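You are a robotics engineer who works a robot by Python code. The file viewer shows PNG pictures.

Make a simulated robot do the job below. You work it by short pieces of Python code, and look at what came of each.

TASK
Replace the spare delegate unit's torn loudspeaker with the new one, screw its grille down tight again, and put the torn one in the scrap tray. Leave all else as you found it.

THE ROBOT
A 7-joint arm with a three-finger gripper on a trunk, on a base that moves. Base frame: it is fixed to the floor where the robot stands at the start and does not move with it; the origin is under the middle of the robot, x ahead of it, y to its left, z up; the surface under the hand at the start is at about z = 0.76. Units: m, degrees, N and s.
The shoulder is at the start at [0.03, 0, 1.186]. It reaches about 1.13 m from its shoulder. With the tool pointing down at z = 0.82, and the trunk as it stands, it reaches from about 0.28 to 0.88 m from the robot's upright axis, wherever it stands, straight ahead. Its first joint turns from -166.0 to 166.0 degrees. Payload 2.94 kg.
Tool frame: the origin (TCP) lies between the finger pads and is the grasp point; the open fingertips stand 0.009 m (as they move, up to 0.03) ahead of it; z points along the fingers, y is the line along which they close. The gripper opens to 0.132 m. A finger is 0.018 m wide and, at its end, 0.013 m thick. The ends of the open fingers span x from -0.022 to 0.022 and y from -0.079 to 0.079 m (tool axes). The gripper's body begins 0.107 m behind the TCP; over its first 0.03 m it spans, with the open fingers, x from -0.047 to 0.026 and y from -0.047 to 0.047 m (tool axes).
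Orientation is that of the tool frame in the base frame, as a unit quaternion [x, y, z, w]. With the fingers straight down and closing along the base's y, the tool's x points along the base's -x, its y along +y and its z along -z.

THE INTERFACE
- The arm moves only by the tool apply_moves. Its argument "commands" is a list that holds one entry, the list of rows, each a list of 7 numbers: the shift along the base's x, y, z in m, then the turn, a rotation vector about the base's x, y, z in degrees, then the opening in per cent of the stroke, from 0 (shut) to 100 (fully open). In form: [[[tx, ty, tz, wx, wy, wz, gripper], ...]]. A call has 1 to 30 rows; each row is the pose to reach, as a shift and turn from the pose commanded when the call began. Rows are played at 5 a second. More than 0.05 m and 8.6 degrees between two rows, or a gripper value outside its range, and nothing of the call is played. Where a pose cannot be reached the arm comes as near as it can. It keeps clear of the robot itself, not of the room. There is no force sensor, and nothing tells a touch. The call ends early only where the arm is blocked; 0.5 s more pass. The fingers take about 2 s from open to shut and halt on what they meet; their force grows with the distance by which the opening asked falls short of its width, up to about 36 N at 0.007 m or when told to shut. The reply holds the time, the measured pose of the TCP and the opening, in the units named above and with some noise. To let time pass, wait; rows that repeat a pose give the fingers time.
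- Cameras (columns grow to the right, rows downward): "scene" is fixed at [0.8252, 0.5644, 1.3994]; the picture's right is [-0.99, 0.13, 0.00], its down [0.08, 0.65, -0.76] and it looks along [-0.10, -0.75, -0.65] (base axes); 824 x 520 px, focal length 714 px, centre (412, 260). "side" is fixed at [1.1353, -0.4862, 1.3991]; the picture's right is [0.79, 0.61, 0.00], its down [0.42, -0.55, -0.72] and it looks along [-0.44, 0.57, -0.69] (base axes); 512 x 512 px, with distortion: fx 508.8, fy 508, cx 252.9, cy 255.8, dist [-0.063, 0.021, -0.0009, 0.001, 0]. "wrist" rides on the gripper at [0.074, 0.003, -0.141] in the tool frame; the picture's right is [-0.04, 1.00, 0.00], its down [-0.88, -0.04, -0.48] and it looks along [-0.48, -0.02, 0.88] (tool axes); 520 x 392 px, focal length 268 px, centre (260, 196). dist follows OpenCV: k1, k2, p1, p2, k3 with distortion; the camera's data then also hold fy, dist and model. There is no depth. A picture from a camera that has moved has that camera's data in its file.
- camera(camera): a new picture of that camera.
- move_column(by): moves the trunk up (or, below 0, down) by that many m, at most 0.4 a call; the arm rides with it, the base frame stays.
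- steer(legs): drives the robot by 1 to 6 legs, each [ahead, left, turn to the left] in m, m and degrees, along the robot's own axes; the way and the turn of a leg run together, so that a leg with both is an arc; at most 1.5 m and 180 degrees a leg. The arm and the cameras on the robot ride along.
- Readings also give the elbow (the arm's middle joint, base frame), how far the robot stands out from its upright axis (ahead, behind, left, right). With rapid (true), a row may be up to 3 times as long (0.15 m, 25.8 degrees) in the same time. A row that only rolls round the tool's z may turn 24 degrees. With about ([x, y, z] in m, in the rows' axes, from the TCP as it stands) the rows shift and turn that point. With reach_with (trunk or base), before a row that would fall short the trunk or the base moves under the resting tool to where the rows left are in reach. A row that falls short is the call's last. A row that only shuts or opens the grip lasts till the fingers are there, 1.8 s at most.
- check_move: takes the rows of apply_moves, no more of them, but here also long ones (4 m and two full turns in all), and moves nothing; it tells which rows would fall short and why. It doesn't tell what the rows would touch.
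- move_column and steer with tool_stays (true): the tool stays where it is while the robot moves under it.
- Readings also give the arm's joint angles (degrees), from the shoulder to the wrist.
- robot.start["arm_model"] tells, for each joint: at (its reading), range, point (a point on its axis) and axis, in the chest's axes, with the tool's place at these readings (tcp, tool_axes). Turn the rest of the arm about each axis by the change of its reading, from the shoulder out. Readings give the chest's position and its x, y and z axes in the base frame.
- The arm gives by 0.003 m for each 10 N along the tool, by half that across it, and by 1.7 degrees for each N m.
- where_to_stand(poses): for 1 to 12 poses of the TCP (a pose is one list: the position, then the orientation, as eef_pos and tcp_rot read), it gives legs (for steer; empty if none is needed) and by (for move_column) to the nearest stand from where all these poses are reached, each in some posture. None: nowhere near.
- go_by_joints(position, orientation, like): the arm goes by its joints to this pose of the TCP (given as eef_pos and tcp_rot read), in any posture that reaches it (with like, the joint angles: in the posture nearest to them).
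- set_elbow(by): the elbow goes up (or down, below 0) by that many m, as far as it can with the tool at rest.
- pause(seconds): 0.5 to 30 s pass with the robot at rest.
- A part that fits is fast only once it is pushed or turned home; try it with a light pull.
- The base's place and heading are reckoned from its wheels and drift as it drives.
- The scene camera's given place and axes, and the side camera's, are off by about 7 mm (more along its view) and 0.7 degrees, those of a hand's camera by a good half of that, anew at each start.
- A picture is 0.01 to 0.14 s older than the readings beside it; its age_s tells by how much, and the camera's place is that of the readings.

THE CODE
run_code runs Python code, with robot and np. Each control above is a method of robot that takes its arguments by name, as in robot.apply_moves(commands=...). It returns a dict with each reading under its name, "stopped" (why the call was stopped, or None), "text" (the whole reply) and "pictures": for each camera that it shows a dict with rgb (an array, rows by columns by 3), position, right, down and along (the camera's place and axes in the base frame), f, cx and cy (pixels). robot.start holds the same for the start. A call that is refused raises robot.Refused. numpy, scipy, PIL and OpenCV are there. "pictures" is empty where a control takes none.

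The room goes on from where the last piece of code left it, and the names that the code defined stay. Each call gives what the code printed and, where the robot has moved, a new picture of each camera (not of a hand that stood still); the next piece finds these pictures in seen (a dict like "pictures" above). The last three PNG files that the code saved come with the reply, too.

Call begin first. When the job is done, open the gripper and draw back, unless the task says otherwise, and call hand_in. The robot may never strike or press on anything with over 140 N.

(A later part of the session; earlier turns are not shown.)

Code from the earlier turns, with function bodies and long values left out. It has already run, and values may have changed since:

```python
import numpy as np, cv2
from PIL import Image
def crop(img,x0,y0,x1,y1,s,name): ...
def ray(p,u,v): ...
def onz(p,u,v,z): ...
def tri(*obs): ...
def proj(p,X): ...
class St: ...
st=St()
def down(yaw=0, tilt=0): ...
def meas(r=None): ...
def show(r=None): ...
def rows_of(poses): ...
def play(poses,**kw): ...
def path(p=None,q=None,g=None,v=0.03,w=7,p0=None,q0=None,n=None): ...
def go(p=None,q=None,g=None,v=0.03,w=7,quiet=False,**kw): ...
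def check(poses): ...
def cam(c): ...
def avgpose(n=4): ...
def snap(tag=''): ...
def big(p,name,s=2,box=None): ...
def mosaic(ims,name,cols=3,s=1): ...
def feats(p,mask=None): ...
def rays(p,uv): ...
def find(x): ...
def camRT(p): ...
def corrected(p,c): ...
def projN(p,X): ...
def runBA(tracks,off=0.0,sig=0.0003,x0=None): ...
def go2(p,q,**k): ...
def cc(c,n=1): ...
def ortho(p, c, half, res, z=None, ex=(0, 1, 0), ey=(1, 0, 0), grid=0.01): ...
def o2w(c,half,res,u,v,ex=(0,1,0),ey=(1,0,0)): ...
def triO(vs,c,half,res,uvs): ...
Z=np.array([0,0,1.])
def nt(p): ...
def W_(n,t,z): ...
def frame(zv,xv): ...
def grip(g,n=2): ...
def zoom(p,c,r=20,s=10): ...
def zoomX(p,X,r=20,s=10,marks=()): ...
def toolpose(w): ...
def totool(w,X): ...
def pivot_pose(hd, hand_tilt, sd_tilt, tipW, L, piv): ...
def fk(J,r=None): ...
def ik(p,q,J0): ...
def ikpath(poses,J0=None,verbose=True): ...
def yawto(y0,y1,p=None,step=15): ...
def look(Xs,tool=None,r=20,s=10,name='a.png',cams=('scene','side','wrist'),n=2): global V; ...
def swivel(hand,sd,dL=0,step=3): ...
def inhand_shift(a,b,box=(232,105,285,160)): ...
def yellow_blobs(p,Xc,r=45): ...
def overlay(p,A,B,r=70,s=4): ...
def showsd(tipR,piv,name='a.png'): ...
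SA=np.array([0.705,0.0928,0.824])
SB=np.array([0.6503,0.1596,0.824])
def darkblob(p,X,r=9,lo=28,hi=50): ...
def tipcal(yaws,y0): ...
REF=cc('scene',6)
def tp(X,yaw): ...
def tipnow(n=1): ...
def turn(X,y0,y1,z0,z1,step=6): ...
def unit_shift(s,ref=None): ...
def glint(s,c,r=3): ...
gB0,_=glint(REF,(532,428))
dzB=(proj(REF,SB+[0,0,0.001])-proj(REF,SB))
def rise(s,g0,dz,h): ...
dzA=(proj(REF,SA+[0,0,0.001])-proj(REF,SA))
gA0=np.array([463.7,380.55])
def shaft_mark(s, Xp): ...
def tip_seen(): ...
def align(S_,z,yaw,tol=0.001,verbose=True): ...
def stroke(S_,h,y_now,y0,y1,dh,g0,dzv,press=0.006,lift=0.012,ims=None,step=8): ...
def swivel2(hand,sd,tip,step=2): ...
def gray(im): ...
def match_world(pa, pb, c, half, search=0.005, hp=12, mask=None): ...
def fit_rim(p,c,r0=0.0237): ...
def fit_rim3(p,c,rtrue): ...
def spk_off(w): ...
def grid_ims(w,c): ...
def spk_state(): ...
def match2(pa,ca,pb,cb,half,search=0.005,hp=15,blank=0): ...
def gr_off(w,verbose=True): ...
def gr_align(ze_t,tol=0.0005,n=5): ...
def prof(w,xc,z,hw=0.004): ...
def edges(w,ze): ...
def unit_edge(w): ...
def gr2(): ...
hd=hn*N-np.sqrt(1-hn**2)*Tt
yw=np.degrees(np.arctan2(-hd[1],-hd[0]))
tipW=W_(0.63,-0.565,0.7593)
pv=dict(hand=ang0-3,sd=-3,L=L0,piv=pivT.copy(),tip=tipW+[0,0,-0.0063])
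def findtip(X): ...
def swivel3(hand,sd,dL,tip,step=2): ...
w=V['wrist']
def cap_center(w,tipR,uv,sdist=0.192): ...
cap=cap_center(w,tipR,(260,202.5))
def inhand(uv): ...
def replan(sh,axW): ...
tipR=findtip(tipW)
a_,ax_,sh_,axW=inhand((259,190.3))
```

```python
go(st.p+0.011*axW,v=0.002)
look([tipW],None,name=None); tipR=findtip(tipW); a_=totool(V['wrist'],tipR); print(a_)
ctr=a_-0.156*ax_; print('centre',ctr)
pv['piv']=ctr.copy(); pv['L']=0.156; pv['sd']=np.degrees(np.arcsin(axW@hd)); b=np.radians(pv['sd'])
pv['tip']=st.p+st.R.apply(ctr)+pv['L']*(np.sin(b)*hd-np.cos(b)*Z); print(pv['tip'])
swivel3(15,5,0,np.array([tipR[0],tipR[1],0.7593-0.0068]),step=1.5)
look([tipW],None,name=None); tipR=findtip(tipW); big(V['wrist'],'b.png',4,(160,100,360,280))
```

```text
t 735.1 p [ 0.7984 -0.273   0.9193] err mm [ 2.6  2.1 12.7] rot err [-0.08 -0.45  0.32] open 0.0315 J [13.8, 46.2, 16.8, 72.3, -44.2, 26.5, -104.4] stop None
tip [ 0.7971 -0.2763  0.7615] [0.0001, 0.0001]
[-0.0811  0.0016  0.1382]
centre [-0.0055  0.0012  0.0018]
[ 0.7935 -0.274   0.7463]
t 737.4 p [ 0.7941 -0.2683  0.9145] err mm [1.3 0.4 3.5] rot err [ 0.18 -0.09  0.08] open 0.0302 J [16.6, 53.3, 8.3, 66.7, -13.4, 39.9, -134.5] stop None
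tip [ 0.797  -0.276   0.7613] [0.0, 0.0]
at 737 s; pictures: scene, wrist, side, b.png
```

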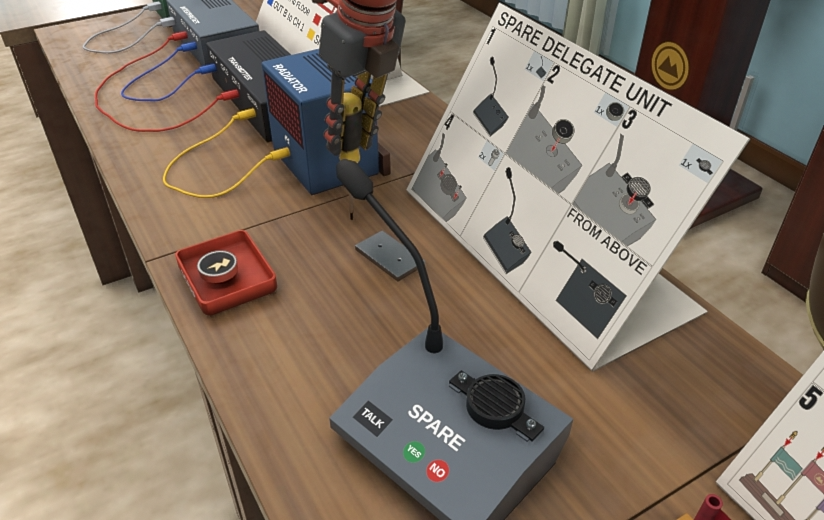

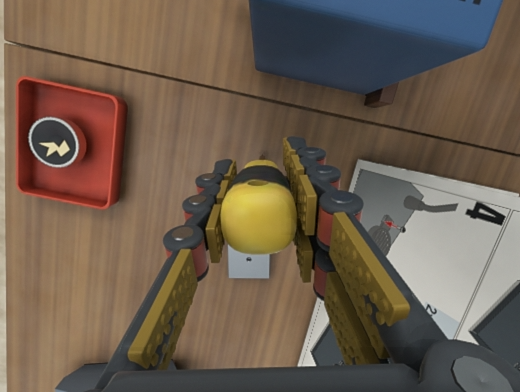

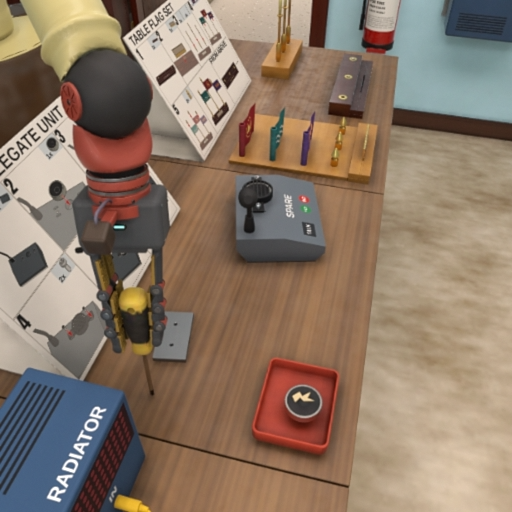

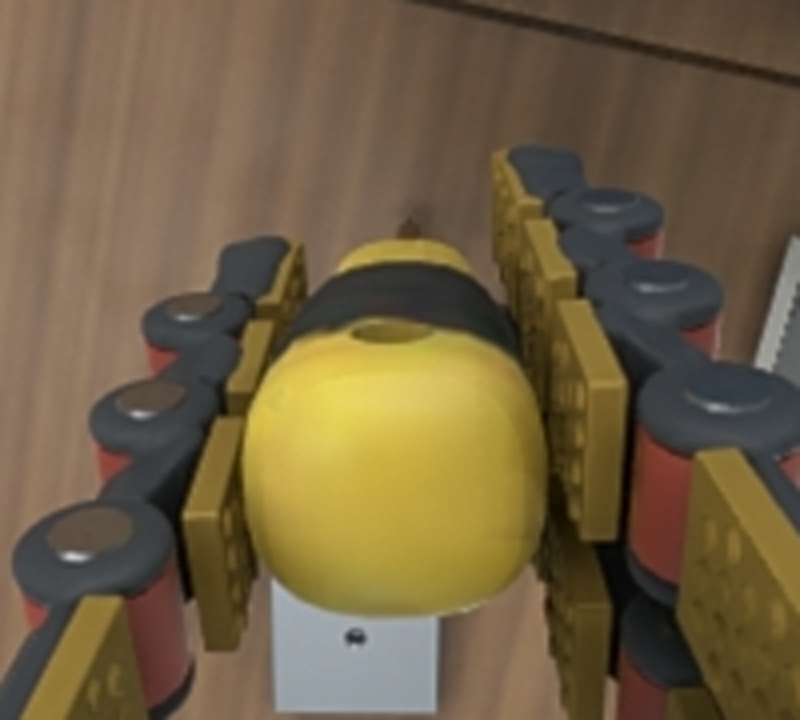

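```python
a_,ax_,sh_,axW=inhand((259,217.5)); print(np.degrees(np.arcsin(axW@hd)))
for z in (0.02,0.01,0,-0.01,-0.02): print(z,(a_+ax_*(z-a_[2])/ax_[2]).round(4),'s',round(-(z-a_[2])/ax_[2],4))
grip(19.8,3)
ctr=a_-0.156*ax_; print('centre',ctr)
pv['piv']=ctr.copy(); pv['L']=0.156; pv['sd']=np.degrees(np.arcsin(axW@hd)); b=np.radians(pv['sd'])
pv['tip']=st.p+st.R.apply(ctr)+pv['L']*(np.sin(b)*hd-np.cos(b)*Z); print(pv['tip'])
swivel3(4.3,5,0,np.array([tipR[0],tipR[1],0.7593-0.0075]),step=1.5)
look([tipW],None,name=None); tipR=findtip(tipW); big(V['wrist'],'b.png',4,(160,100,360,280)); print(totool(V['wrist'],tipR))
```

```text
tip [-0.0322  0.0014  0.1521] shoulder [-0.0031 -0.0003  0.0049] offset deg 11.17027424759426 y deg 0.6422674076735938
3.661589165074597
0.02 [-0.0061 -0.0001  0.02  ] s 0.1347
0.01 [-0.0041 -0.0002  0.01  ] s 0.1449
0 [-0.0021 -0.0003  0.    ] s 0.155
-0.01 [-0.0002 -0.0004 -0.01  ] s 0.1652
-0.02 [ 0.0018 -0.0006 -0.02  ] s 0.1754
t 738.6 p [ 0.792  -0.2693  0.9152] err mm [-0.8 -0.6  4.2] rot err [ 0.2  -0.35  0.01] open 0.0302 J [16.7, 53.0, 8.5, 67.1, -13.3, 39.5, -134.5] stop None
centre [-0.0019 -0.0003 -0.0009]
[ 0.7978 -0.2747  0.7558]
t 740.7 p [ 0.7909 -0.2687  0.9151] err mm [ 1.3 -1.7  8.7] rot err [-0.26 -0.17  0.  ] open 0.0307 J [18.7, 59.6, 4.4, 58.6, -3.1, 53.3, -144.3] stop None
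tip [ 0.7967 -0.276   0.7613] [0.0001, 0.0001]
[-0.0041 -0.0009  0.1548]
at 741 s; pictures: scene, wrist, side, b.png
```

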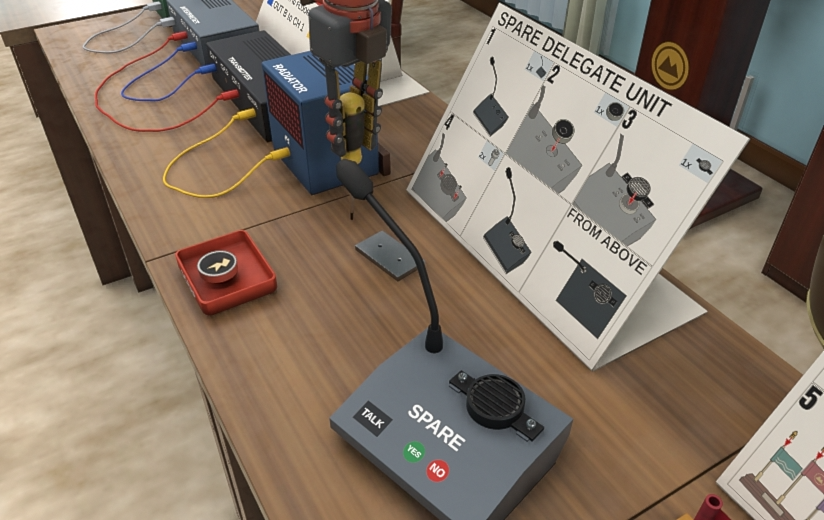

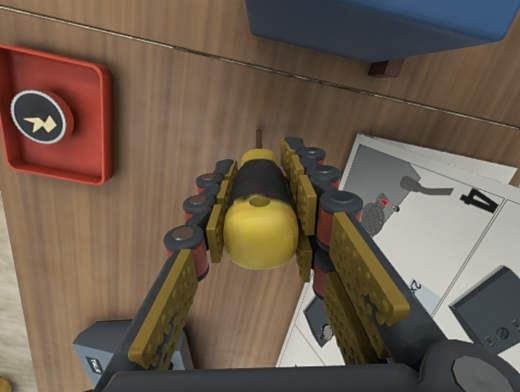

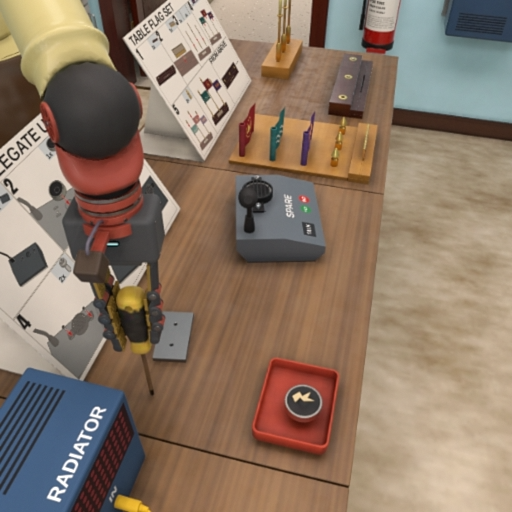

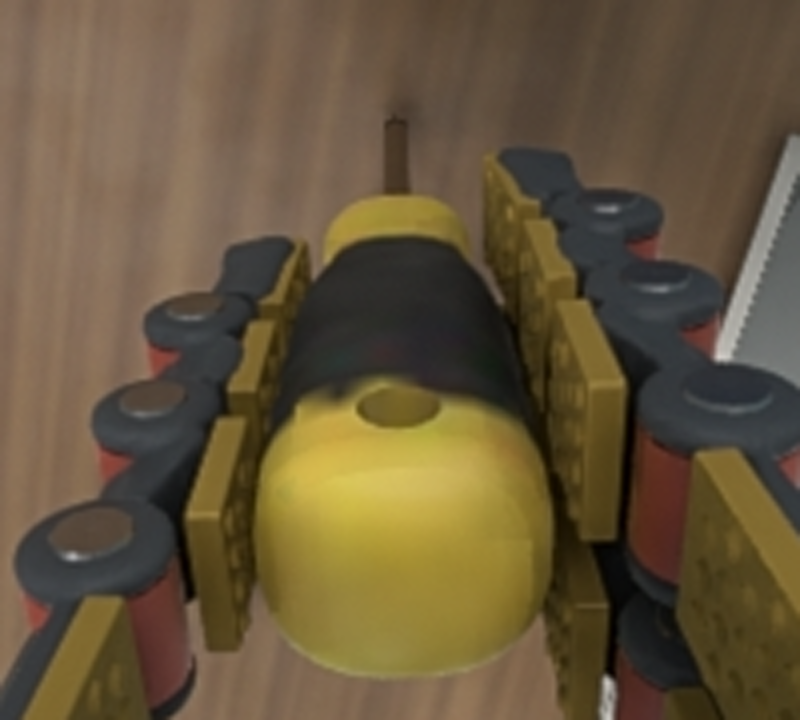

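```python
go(st.p-0.003*hd,v=0.001)
grip(8,4)
go(st.p+[0,0,0.05],v=0.012,quiet=True)
go(W_(0.60,-0.50,1.20),down(yw),quiet=True)
go(W_(0.60,-0.12,1.18),down(yw),quiet=True)
tipT=np.array([-0.002,0,0.155])
go(SB+[0,0,0.155+0.04],down(yw))
sol,recs=tipcal([150,100,50,0,-50,-100,-150,-75],yw)
```

```text
t 741.7 p [ 0.7891 -0.2672  0.9144] err mm [ 1.3 -2.6  8. ] rot err [-0.36 -0.38  0.01] open 0.0307 J [18.6, 59.3, 4.5, 59.0, -3.2, 53.1, -144.2] stop None
t 742.6 p [ 0.7887 -0.2671  0.9143] err mm [ 0.9 -2.5  7.9] rot err [-0.01 -0.17  0.11] open 0.0304 J [18.7, 59.4, 4.5, 58.9, -2.9, 53.3, -144.4] stop None
t 753.2 p [0.6479 0.1619 1.0187] err mm [-2.4  2.3 -0.3] rot err [ 0.05 -0.15 -0.1 ] open 0.0304 J [-14.5, 28.8, 14.3, 87.4, 0.2, 49.0, -113.0] stop None
t 754.7 p [0.6476 0.1587 1.0205] err mm [-2.7 -0.9  1.5] rot err [-0.05  0.25 -0.13] open 0.0304 J [-14.4, 28.7, 14.6, 87.3, 0.0, 49.2, -135.6] stop None
150 [0.648  0.1596 0.8736] [0.0005, 0.0005] [  0.   -2.3 147.2]
t 756.4 p [0.6498 0.1585 1.0207] err mm [-0.5 -1.1  1.7] rot err [-0.03  0.32  0.14] open 0.0304 J [-14.3, 28.7, 15.0, 86.6, 0.1, 49.7, -85.9] stop None
100 [0.6499 0.1596 0.8735] [0.0006, 0.0006] [ -1.3  -1.3 146.7]
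t 758.1 p [0.6494 0.1587 1.0206] err mm [-0.9 -0.9  1.6] rot err [0.06 0.15 0.31] open 0.0304 J [-14.3, 28.7, 15.7, 86.6, 0.1, 48.9, -36.0] stop None
50 [0.6504 0.1597 0.8738] [0.0005, 0.0005] [ -2.   -1.5 146.3]
t 759.9 p [0.6493 0.1588 1.0209] err mm [-1.  -0.8  1.9] rot err [0. 0. 0.] open 0.0304 J [-14.4, 28.3, 16.3, 86.4, 0.0, 48.7, 14.4] stop None
0 [0.6515 0.1587 0.8741] [0.0008, 0.0008] [ -2.1   0.6 146. ]
t 761.6 p [0.6476 0.1601 1.0208] err mm [-2.7  0.5  1.8] rot err [0.26 0.01 0.1 ] open 0.0304 J [-14.3, 27.9, 16.7, 86.1, 0.2, 48.8, 64.1] stop None
-50 [0.6495 0.1584 0.8746] [0.0004, 0.0004] [ -1.2   0.6 146.5]
t 763.3 p [0.65   0.1586 1.0199] err mm [-0.3 -1.   0.9] rot err [-0.24  0.1   0.18] open 0.0304 J [-14.3, 28.0, 17.1, 85.5, -0.1, 49.2, 114.1] stop None
-100 [0.6497 0.1572 0.8744] [0.0007, 0.0007] [  0.1  -0.8 145.9]
t 765.0 p [0.6489 0.1594 1.021 ] err mm [-1.4 -0.2  2. ] rot err [-0.17  0.19  0.27] open 0.0304 J [-14.5, 27.8, 17.6, 85.2, -0.2, 49.3, 164.4] stop None
-150 [0.6482 0.1587 0.8734] [0.0005, 0.0005] [  0.3  -1.6 147.8]
t 766.8 p [0.6501 0.1595 1.0203] err mm [-0.2 -0.1  1.3] rot err [-0.27  0.21  0.11] open 0.0304 J [-14.4, 27.5, 18.2, 84.8, -0.3, 49.4, 89.5] stop None
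-75 [0.65   0.1567 0.874 ] [0.0007, 0.0007] [  0.3   0.5 147.5]
sol mm [ -0.7986  -0.9025 146.7451   0.9423   0.9405] res [[-0.5  0.1  0.5]
 [ 0.6  0.4 -0.1]
 [-0.3  0.3 -0.4]
 [-0.4 -0.5 -0.7]
 [-0.5  0.3 -0.2]
 [ 0.7  0.  -0.8]
 [ 0.4 -0.2  1.1]
 [-0.1 -0.4  0.7]]
at 767 s; pictures: scene, wrist, side, a.png
```

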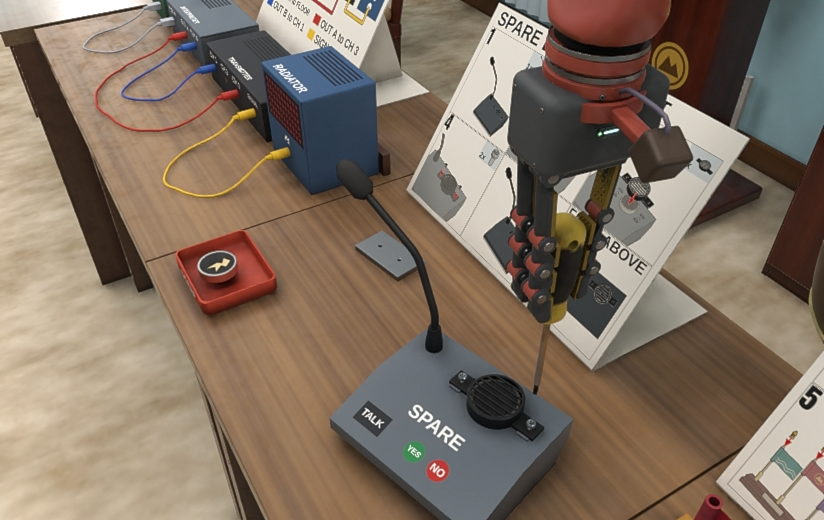

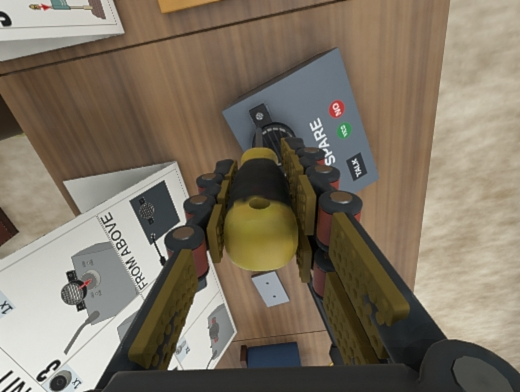

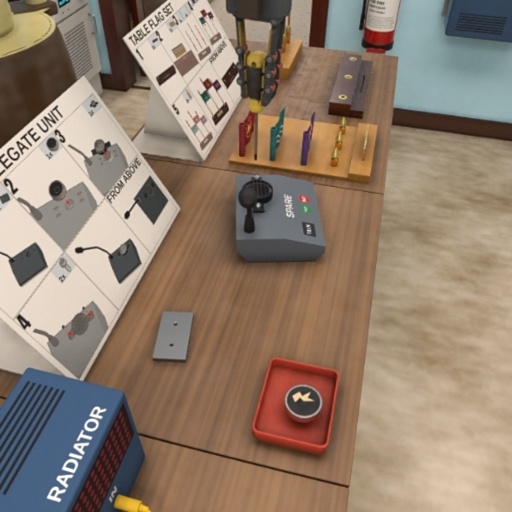

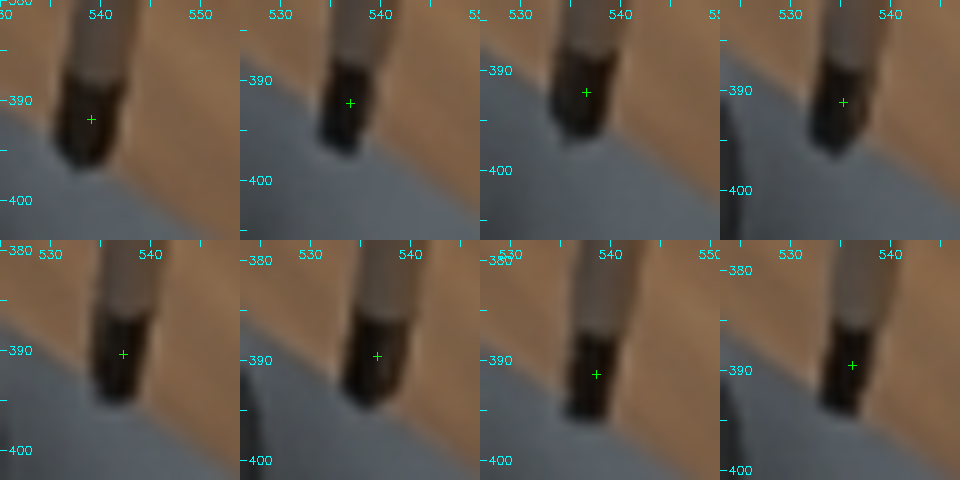

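```python
tipT=np.array([-0.0008,-0.0009,0.1539]); bias=np.array([0.0006,0.001,0])
turn(SB,-75,175,0.04,0.04,20)
go(*tp(SB+bias+[0,0,0.016],175),v=0.01,quiet=True)
ims=[]
r_=stroke(SB,0.0036,175,175,-95,-0.0005,gB0,dzB,press=0.0052,ims=ims)
r_=stroke(SB,0.0031,-95,175,-95,-0.0006,gB0,dzB,press=0.0055,ims=ims)
mosaic(ims,'a.png',cols=3)
```

```text
align [ 0.6 -1.2  7.8] read [ 0.5 -0.1  7.8] 5.7
   align [0.7 0.2 7.5] read [0.3 0.1 7.5] 5.4
in [-0.7  0.2  0.6] [-0.2  0.  -0.1] end [ 0.2 -0.2  1.6] [-0.   0.1 -0.1] rise 2.96 (array([ 0.34, -1.87]), np.float64(197.0)) unit (-0.03, -0.09, 0.993)
   align [0.3 1.1 7.7] read [-1.3  0.2  7.7] 5.7
in [-0.3 -0.4  0.7] [ 0.   0.2 -0.1] end [-0.6  0.2 -1.2] [-0.1  0.3 -0. ] rise 2.41 (array([ 0.24, -1.53]), np.float64(207.0)) unit (-0.03, -0.09, 0.993)
at 799 s; pictures: scene, wrist, side, a.png
```

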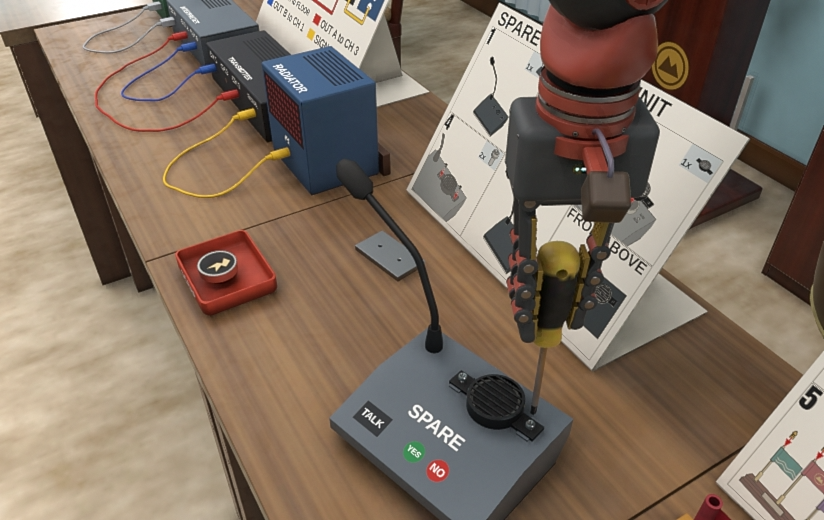

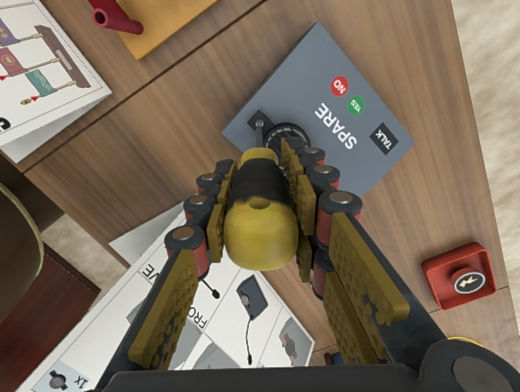

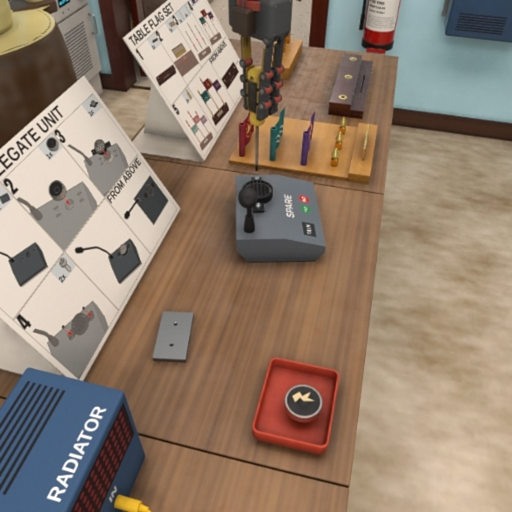

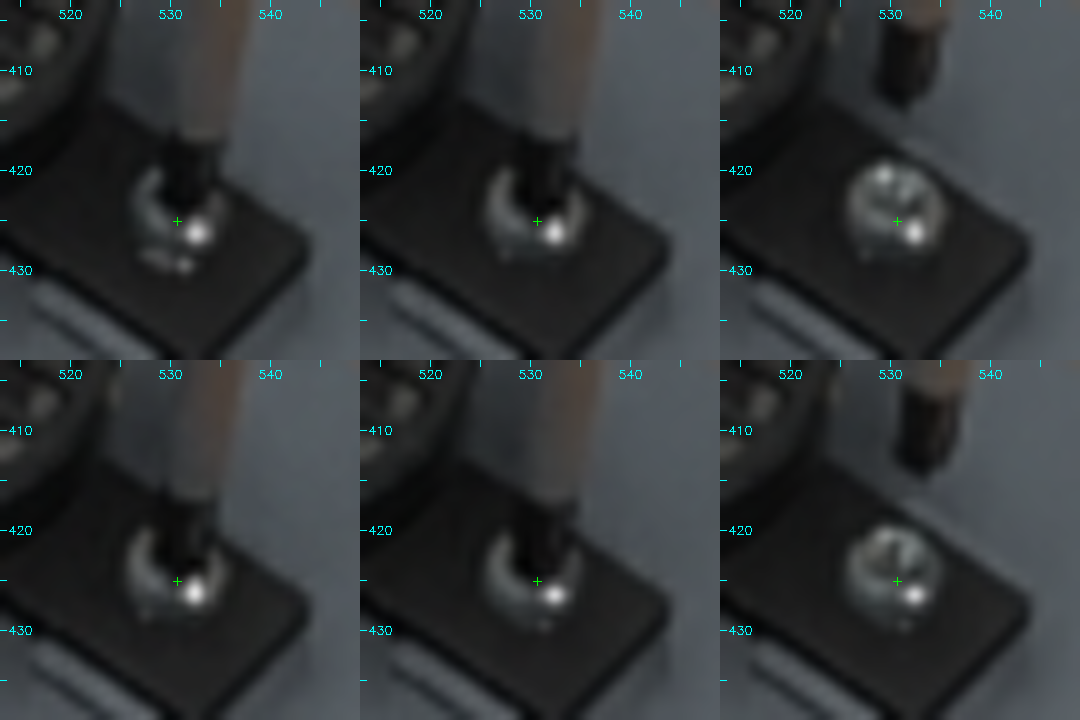

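```python
ims=[]
r_=stroke(SB,0.0024,-95,175,-95,-0.0006,gB0,dzB,press=0.0058,ims=ims)
r_=stroke(SB,0.0018,-95,175,-95,-0.0006,gB0,dzB,press=0.0058,ims=ims)
go(*tp(SB+[0,0,0.04],-95),v=0.01,quiet=True)
go(*tp(SA+bias+[0,0,0.04],-95),v=0.02,quiet=True)
turn(SA+bias,-95,175,0.04,0.04,20)
go(*tp(SA+bias+[0,0,0.016],175),v=0.01,quiet=True)
r_=stroke(SA,0.0036,175,175,-95,-0.0005,gA0,dzA,press=0.0052,ims=ims)
r_=stroke(SA,0.0031,-95,175,-95,-0.0006,gA0,dzA,press=0.0055,ims=ims)
mosaic(ims,'a.png',cols=6,s=0.75)
```

```text
align [-0.2  0.2  8.1] read [-1.4  0.2  8.1] 5.1
in [-0.7  0.9 -0.9] [-0.1  0.2 -0.1] end [ 0.3 -0.5 -2. ] [-0.4  0.4 -0.1] rise 1.63 (array([ 0.24, -1.03]), np.float64(177.0)) unit (-0.04, -0.09, 0.993)
   align [ 1.4 -0.7  6.6] read [ 0.4 -0.8  6.6] 5.3
   align [0.8 0.  6.5] read [ 0.3 -0.4  6.5] 5.7
in [-1.6 -0.7 -1.5] [-0.3  0.2  0.2] end [-2.1 -1.5 -1.3] [-0.2  0.8  0.2] rise 1.03 (array([ 0.13, -0.65]), np.float64(213.0)) unit (-0.05, -0.08, 0.993)
   align [0.9 0.7 8.5] read [-0.5  0.3  8.5] 5.3
in [ 0.1 -0.6  0.8] [-0.1  0.1 -0.1] end [-2.  -0.9  1.4] [-0.3  0.6 -0.2] rise 3.54 (array([ 0.09, -2.25]), np.float64(159.0)) unit (-0.05, -0.09, 0.992)
   align [ 0.9 -0.3  7.1] read [ 0.4 -0.2  7.1] 5.3
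in [-0.3  1.1  0.2] [-0.1  0.3  0.2] end [-0.2 -0.3 -0.7] [-0.1  0.4  0. ] rise 2.5 (array([-0.11, -1.59]), np.float64(161.0)) unit (-0.06, -0.08, 0.992)
at 861 s; pictures: scene, wrist, side, a.png
```

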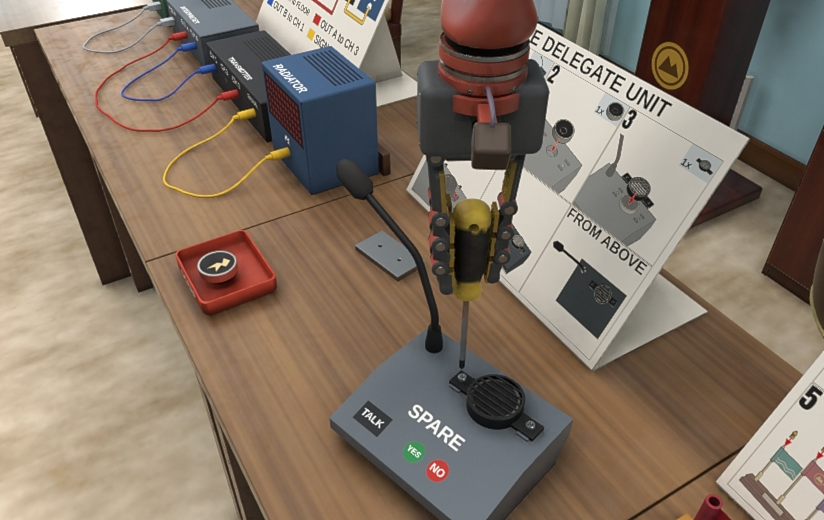

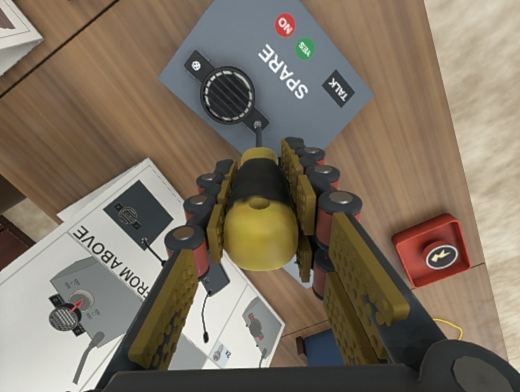

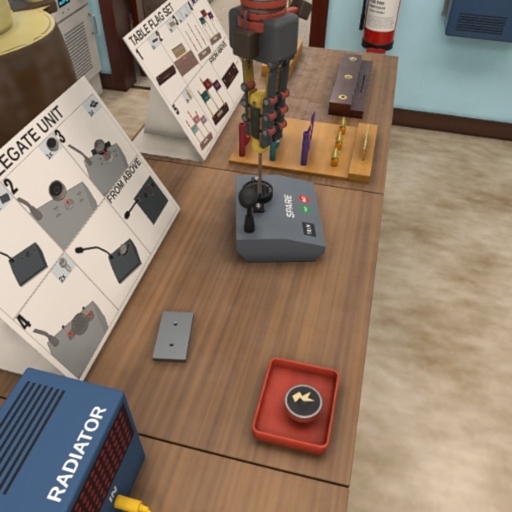

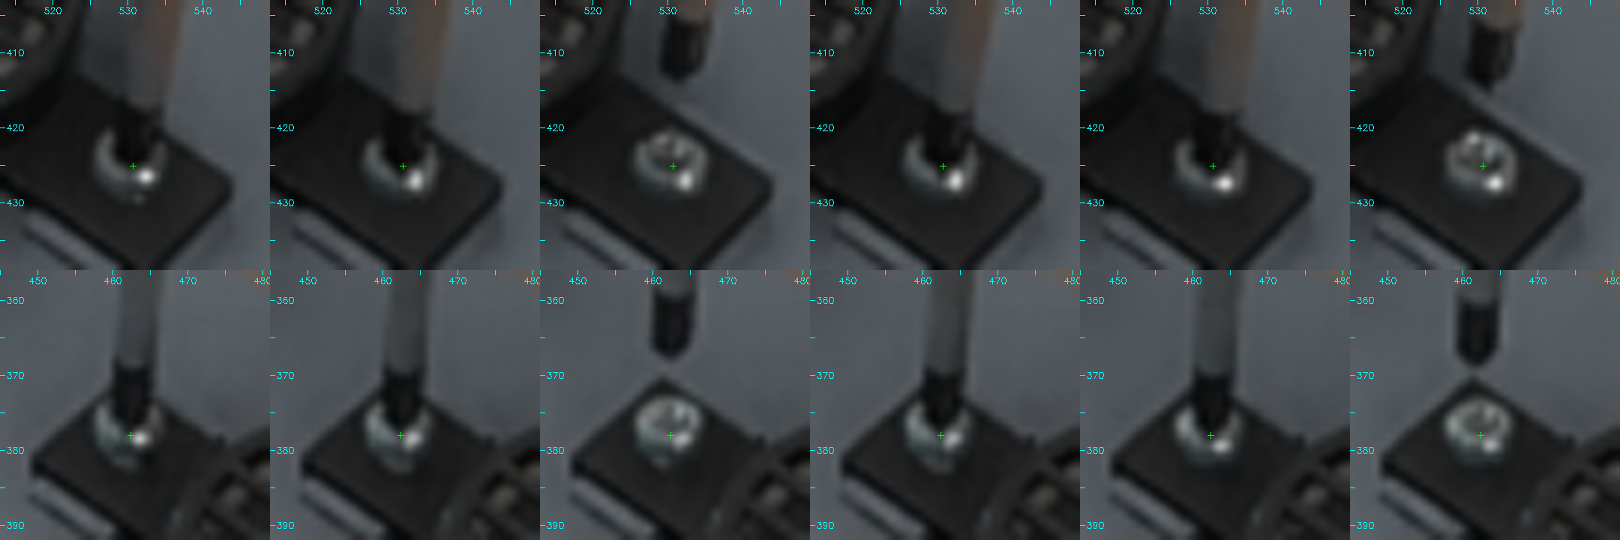

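```python
import inspect
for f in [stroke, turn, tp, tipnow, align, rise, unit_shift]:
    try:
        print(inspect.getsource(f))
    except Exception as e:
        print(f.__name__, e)
print(st['g'], tipnow())
```

```text
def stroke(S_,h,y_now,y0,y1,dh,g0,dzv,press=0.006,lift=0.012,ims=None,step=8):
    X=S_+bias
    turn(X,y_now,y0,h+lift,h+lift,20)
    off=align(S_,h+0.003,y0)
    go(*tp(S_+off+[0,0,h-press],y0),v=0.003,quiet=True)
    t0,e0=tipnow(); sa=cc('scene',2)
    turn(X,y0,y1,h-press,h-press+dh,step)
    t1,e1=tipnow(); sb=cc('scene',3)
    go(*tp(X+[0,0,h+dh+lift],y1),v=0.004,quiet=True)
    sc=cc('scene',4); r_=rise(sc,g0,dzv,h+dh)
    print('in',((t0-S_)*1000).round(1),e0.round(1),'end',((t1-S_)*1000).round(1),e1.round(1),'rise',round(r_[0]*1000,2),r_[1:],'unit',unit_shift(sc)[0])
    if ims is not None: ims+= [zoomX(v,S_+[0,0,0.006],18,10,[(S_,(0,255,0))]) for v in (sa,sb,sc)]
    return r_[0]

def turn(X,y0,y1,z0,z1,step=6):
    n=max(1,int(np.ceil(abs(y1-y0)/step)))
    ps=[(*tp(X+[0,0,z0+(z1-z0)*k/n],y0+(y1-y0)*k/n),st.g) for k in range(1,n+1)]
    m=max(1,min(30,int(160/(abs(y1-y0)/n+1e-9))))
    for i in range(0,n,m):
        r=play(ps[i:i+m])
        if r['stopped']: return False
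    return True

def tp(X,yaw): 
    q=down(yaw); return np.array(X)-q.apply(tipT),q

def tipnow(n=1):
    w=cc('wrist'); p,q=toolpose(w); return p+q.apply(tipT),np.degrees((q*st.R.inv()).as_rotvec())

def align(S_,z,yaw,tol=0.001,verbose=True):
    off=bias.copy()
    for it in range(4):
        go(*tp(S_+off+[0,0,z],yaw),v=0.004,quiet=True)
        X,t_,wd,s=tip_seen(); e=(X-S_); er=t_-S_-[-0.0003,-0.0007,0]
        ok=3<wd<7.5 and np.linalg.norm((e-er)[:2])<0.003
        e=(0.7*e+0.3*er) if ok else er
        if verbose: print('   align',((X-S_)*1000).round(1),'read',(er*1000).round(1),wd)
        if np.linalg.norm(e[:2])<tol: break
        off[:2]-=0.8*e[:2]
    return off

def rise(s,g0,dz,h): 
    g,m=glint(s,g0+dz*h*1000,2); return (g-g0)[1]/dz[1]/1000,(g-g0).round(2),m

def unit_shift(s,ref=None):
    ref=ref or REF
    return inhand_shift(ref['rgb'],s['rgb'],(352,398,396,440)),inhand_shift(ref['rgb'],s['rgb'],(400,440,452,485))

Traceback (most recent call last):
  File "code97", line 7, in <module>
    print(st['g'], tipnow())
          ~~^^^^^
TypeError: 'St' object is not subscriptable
at 861 s; pictures: none, as the robot has not moved
```

```python
print(st.g, tipnow())
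ims=[]
r=stroke(SA,0.0025,-95,175,-95,-0.0006,gA0,dzA,press=0.0058,ims=ims)
r=stroke(SA,0.0019,-95,175,-95,-0.0006,gA0,dzA,press=0.0058,ims=ims)
mosaic(ims,'a.png',3,1)
```

```text
8 (array([0.7051, 0.0933, 0.8402]), array([-0.0663, -0.0545,  0.318 ]))
   align [ 0.6 -1.3  7.5] read [0.2 1.3 7.5] 5.2
in [-0.5  0.3 -0.3] [ 0.1  0.5 -0.1] end [-0.7 -0.5 -0.7] [-0.3  0.4 -0.2] rise 2.03 (array([ 0.23, -1.29]), np.float64(186.0)) unit (-0.07, -0.07, 0.993)
   align [ 1.5 -1.7  6.8] read [ 0.2 -0.1  6.8] 5.1
   align [ 0.8 -0.2  7.6] read [-1.6 -0.7  7.6] 5.1
in [-1.6  0.6 -0.6] [0.  0.2 0.2] end [-1.6  0.1 -0.6] [-0.6  0.5 -0.1] rise 1.61 (array([-0.28, -1.02]), np.float64(135.0)) unit (-0.08, -0.07, 0.993)
at 891 s; pictures: scene, wrist, side, a.png
```

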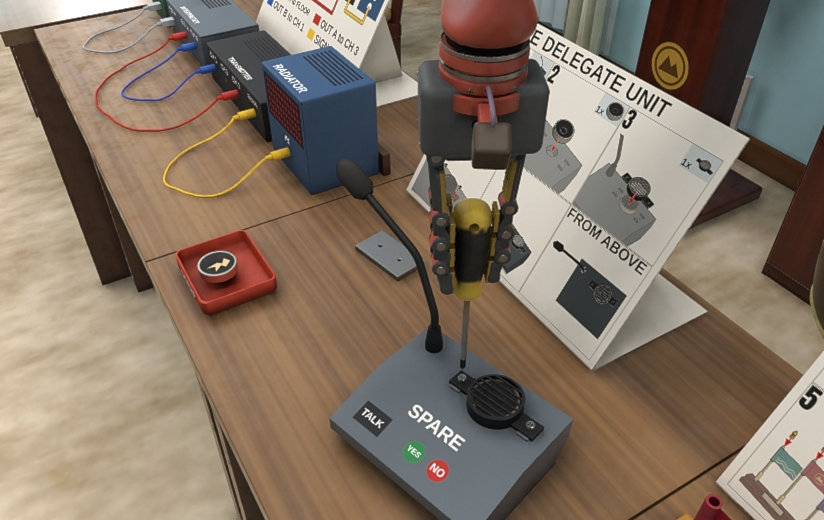

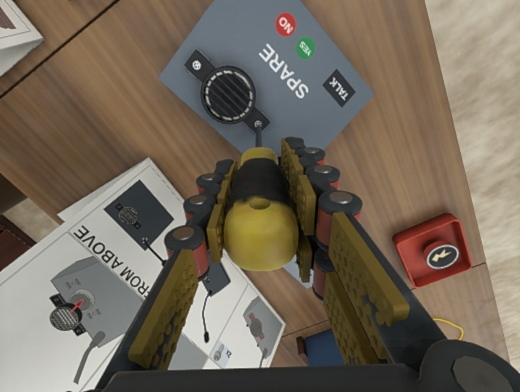

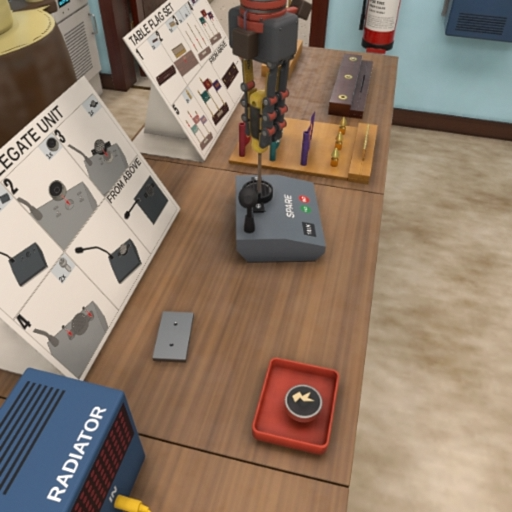

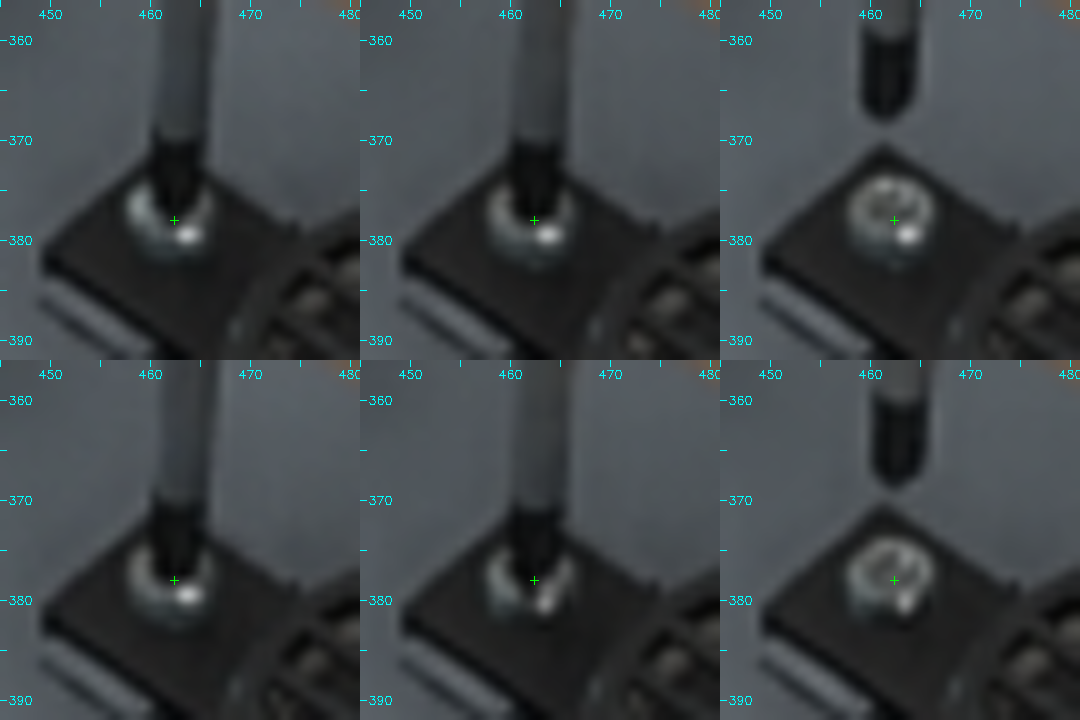

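```python
ims=[]
r=stroke(SA,0.0014,-95,175,-95,-0.0006,gA0,dzA,press=0.0058,ims=ims)
sc=cc('scene',6)
ims+=[zoomX(v,S+[0,0,0.006],18,10,[(S,(0,255,0))]) for v,S in ((REF,SA),(REF,SB),(sc,SB))]
mosaic(ims,'a.png',3,1)
```

```text
align [1.2 1.  5.8] read [0.2 1.9 5.8] 5.5
   align [ 0.3 -0.7  5.1] read [-0.5  1.2  5.1] 5.4
in [-1.5 -0.6 -1.4] [ 0.1  0.3 -0.2] end [-1.9  0.1 -1.4] [-0.5  0.6 -0.1] rise 0.72 (array([ 0.08, -0.46]), np.float64(171.0)) unit (-0.09, -0.06, 0.992)
at 906 s; pictures: scene, wrist, side, a.png
```

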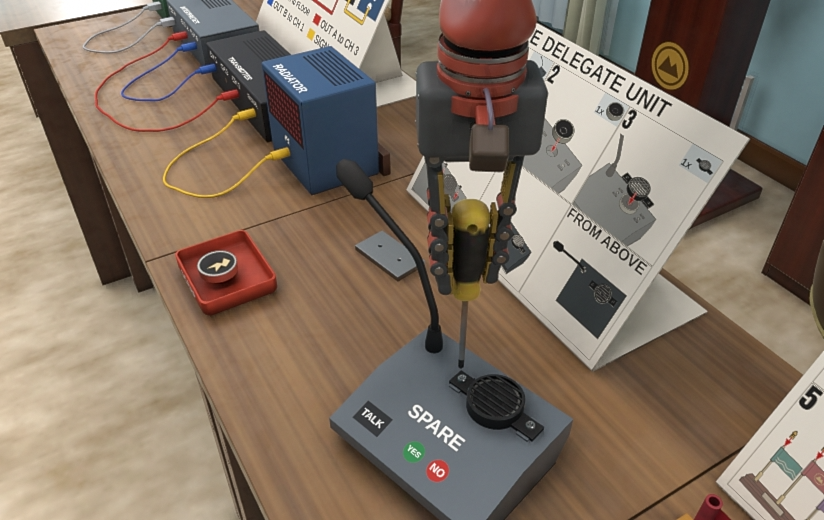

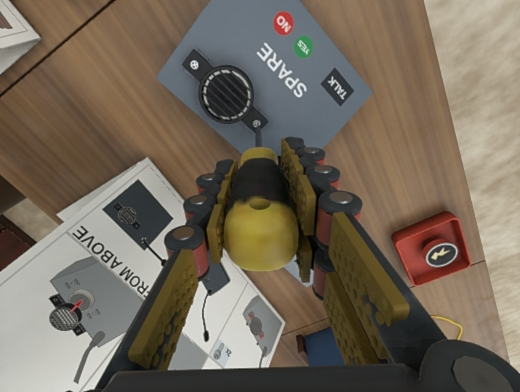

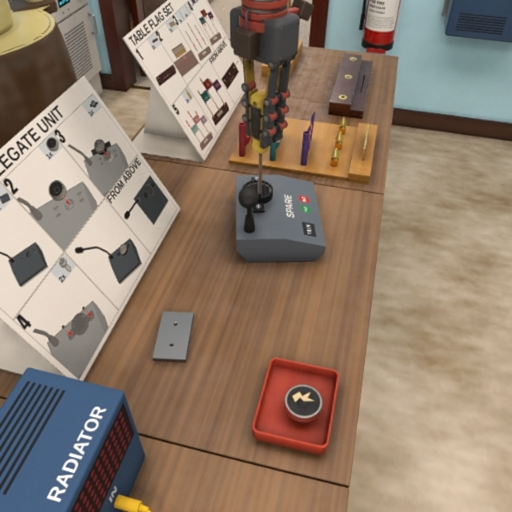

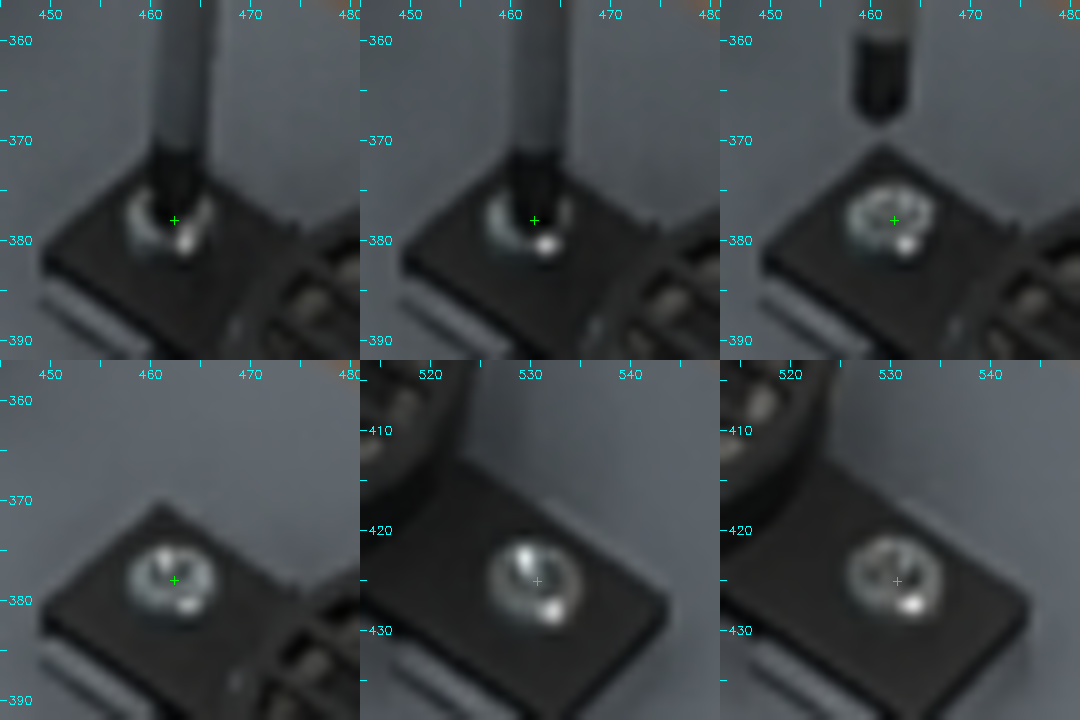

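```python
def state_row(S_,w0,y):
    w=cc('wrist',3); p,q=toolpose(w); t=p+q.apply(tipT); e=np.degrees((q*st.R.inv()).as_rotvec())
    s=cc('scene',2)
    hs=inhand_shift(w0['rgb'],w['rgb'],(240,192,278,218))
    us=unit_shift(s)
    print(y,'tip',((t-S_)*1000).round(1),'err',e.round(2),'hole',hs,'unit',us)
    return t-S_,e,hs,us,s,w
def creep(S_,h,y0,y1,press,stepdeg=30,w0=None,off=None):
    X=S_+(bias if off is None else off)
    y=y0; log=[]
    w0=w0 or cc('wrist',3)
    while y>y1+1e-6:
        yn=max(y1,y-stepdeg)
        hn=max(0,h-(y-yn)*0.0008/360)
        turn(X,y,yn,h-press,hn-press,5)
        y,h=yn,hn
        row=state_row(S_,w0,y); log.append(row)
        t,e,hs,us,s,w=row
        if abs(e[2])>0.9 or abs(hs[0])>1.0 or abs(us[0][0])>0.6 or abs(us[0][1])>0.6 or t[2]>h-0.0007: 
            print('stop'); break
    return y,h,log
h=0.0007
turn(SA+bias,-95,175,h+0.012,h+0.012,20)
off=align(SA,h+0.003,175)
go(*tp(SA+off+[0,0,h-0.006],175),v=0.003,quiet=True)
w0=cc('wrist',4)
row=state_row(SA,w0,175)
y,h,log=creep(SA,h,175,-95,0.006,30,w0)
print(y,h)
mosaic([zoomX(l[4],SA+[0,0,0.006],18,6,[(SA,(0,255,0))]) for l in log],'a.png',5,1)
```

```text
   align [2.4 0.5 5. ] read [1.9 1.5 5. ] 5.6
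   align [ 0.1 -1.3  4.5] read [-0.2  0.2  4.5] 5.4
175 tip [-1.3  0.5 -2.5] err [-0.33 -0.08 -0.02] hole (-0.0, -0.0, 1.0) unit ((-0.09, -0.06, 0.992), (-0.06, -0.1, 0.991))
145 tip [-0.7  1.  -2.3] err [-0.1   0.82  0.22] hole (-0.09, -0.13, 0.995) unit ((-0.09, -0.06, 0.992), (-0.06, -0.1, 0.991))
115 tip [-1.9  1.5 -2.4] err [-0.1   0.54 -0.03] hole (-0.17, -0.31, 0.973) unit ((-0.09, -0.06, 0.992), (-0.07, -0.1, 0.991))
85 tip [-0.8  0.3 -2.2] err [-0.01  0.46 -0.02] hole (-0.23, -0.41, 0.959) unit ((-0.1, -0.06, 0.992), (-0.07, -0.1, 0.99))
55 tip [ 1.1  0.9 -1.3] err [-0.13  0.21  0.15] hole (-0.28, -0.42, 0.931) unit ((-0.1, -0.06, 0.991), (-0.07, -0.1, 0.991))
25 tip [ 0.8  0.7 -2.1] err [-0.28  0.15  0.31] hole (-0.33, -0.14, 0.91) unit ((-0.1, -0.06, 0.99), (-0.07, -0.1, 0.99))
-5 tip [-0.5 -0.3 -3.6] err [-0.15  0.11  0.26] hole (-0.2, 0.1, 0.951) unit ((-0.1, -0.06, 0.991), (-0.08, -0.1, 0.99))
-35 tip [ 0.3 -2.9 -2.3] err [-0.45  0.13  0.54] hole (-0.11, 0.33, 0.957) unit ((-0.11, -0.06, 0.991), (-0.08, -0.1, 0.99))
-65 tip [-0.6 -1.  -1.6] err [-0.31  0.19  0.71] hole (-0.02, 0.45, 0.972) unit ((-0.11, -0.06, 0.99), (-0.08, -0.1, 0.99))
-95 tip [-0.1 -1.2 -2.4] err [-0.69  0.12  0.66] hole (0.16, 0.45, 0.987) unit ((-0.11, -0.06, 0.991), (-0.09, -0.09, 0.99))
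-95 9.99999999999998e-05
at 926 s; pictures: scene, wrist, side, a.png
```

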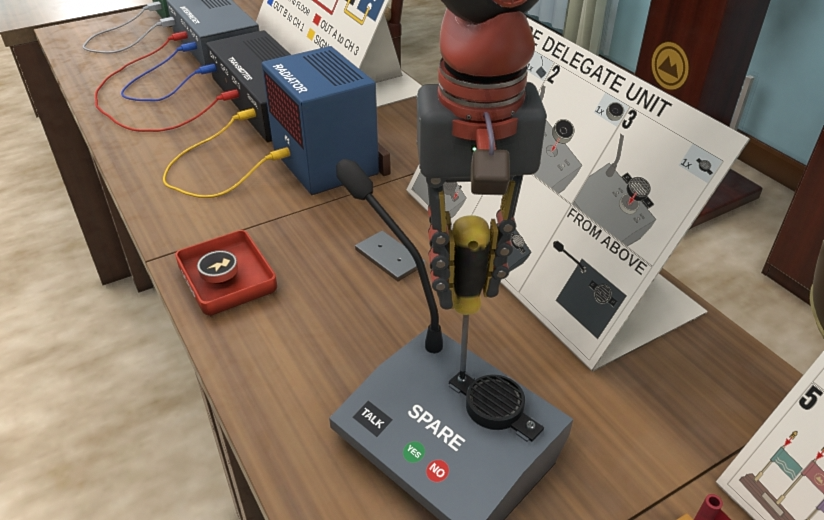

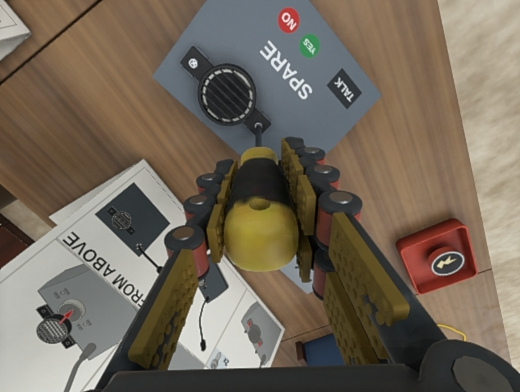

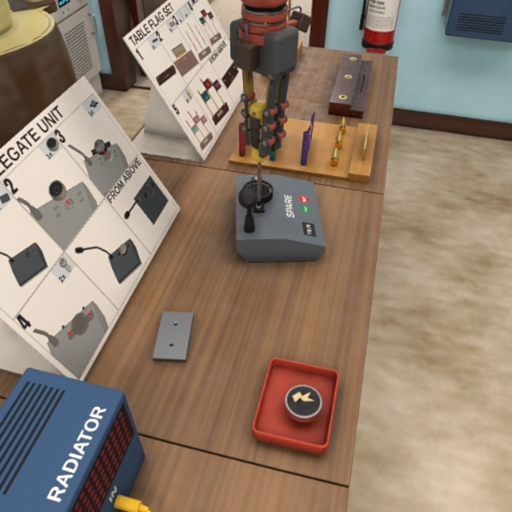

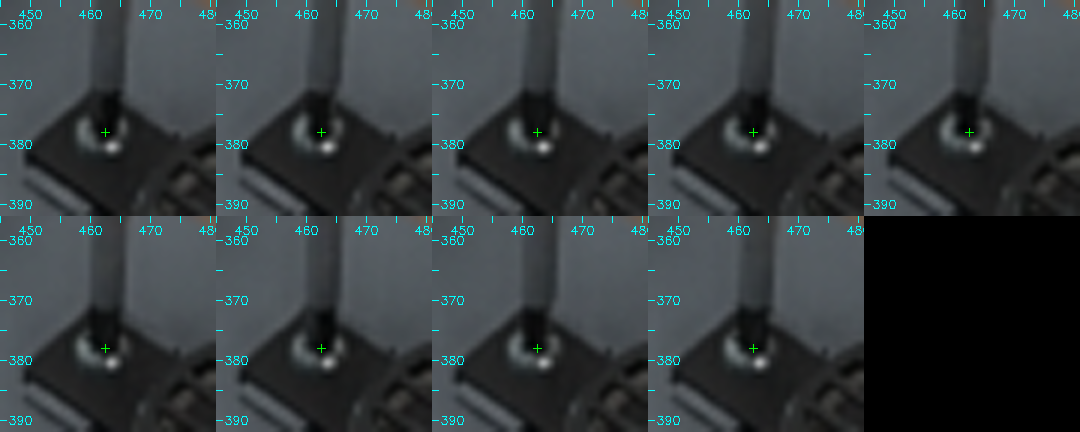

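```python
y,h,log=creep(SA,0.0001,-95,-145,0.0065,10,w0)
print(y,h)
mosaic([zoomX(l[4],SA+[0,0,0.006],18,6,[(SA,(0,255,0))]) for l in log],'a.png',5,1)
```

```text
-105 tip [-1.4 -1.7 -2.3] err [-0.67  0.3   0.59] hole (0.11, 0.29, 0.994) unit ((-0.11, -0.06, 0.99), (-0.09, -0.09, 0.989))
-115 tip [-0.5 -1.2 -2.9] err [-0.57  0.37  0.43] hole (0.08, 0.19, 0.996) unit ((-0.11, -0.06, 0.99), (-0.1, -0.09, 0.989))
-125 tip [-0.6  0.4 -2.1] err [-0.26  0.49  0.95] hole (0.08, 0.01, 0.998) unit ((-0.11, -0.06, 0.99), (-0.1, -0.09, 0.989))
stop
-125 3.3333333333333335e-05
at 929 s; pictures: scene, wrist, side, a.png
```

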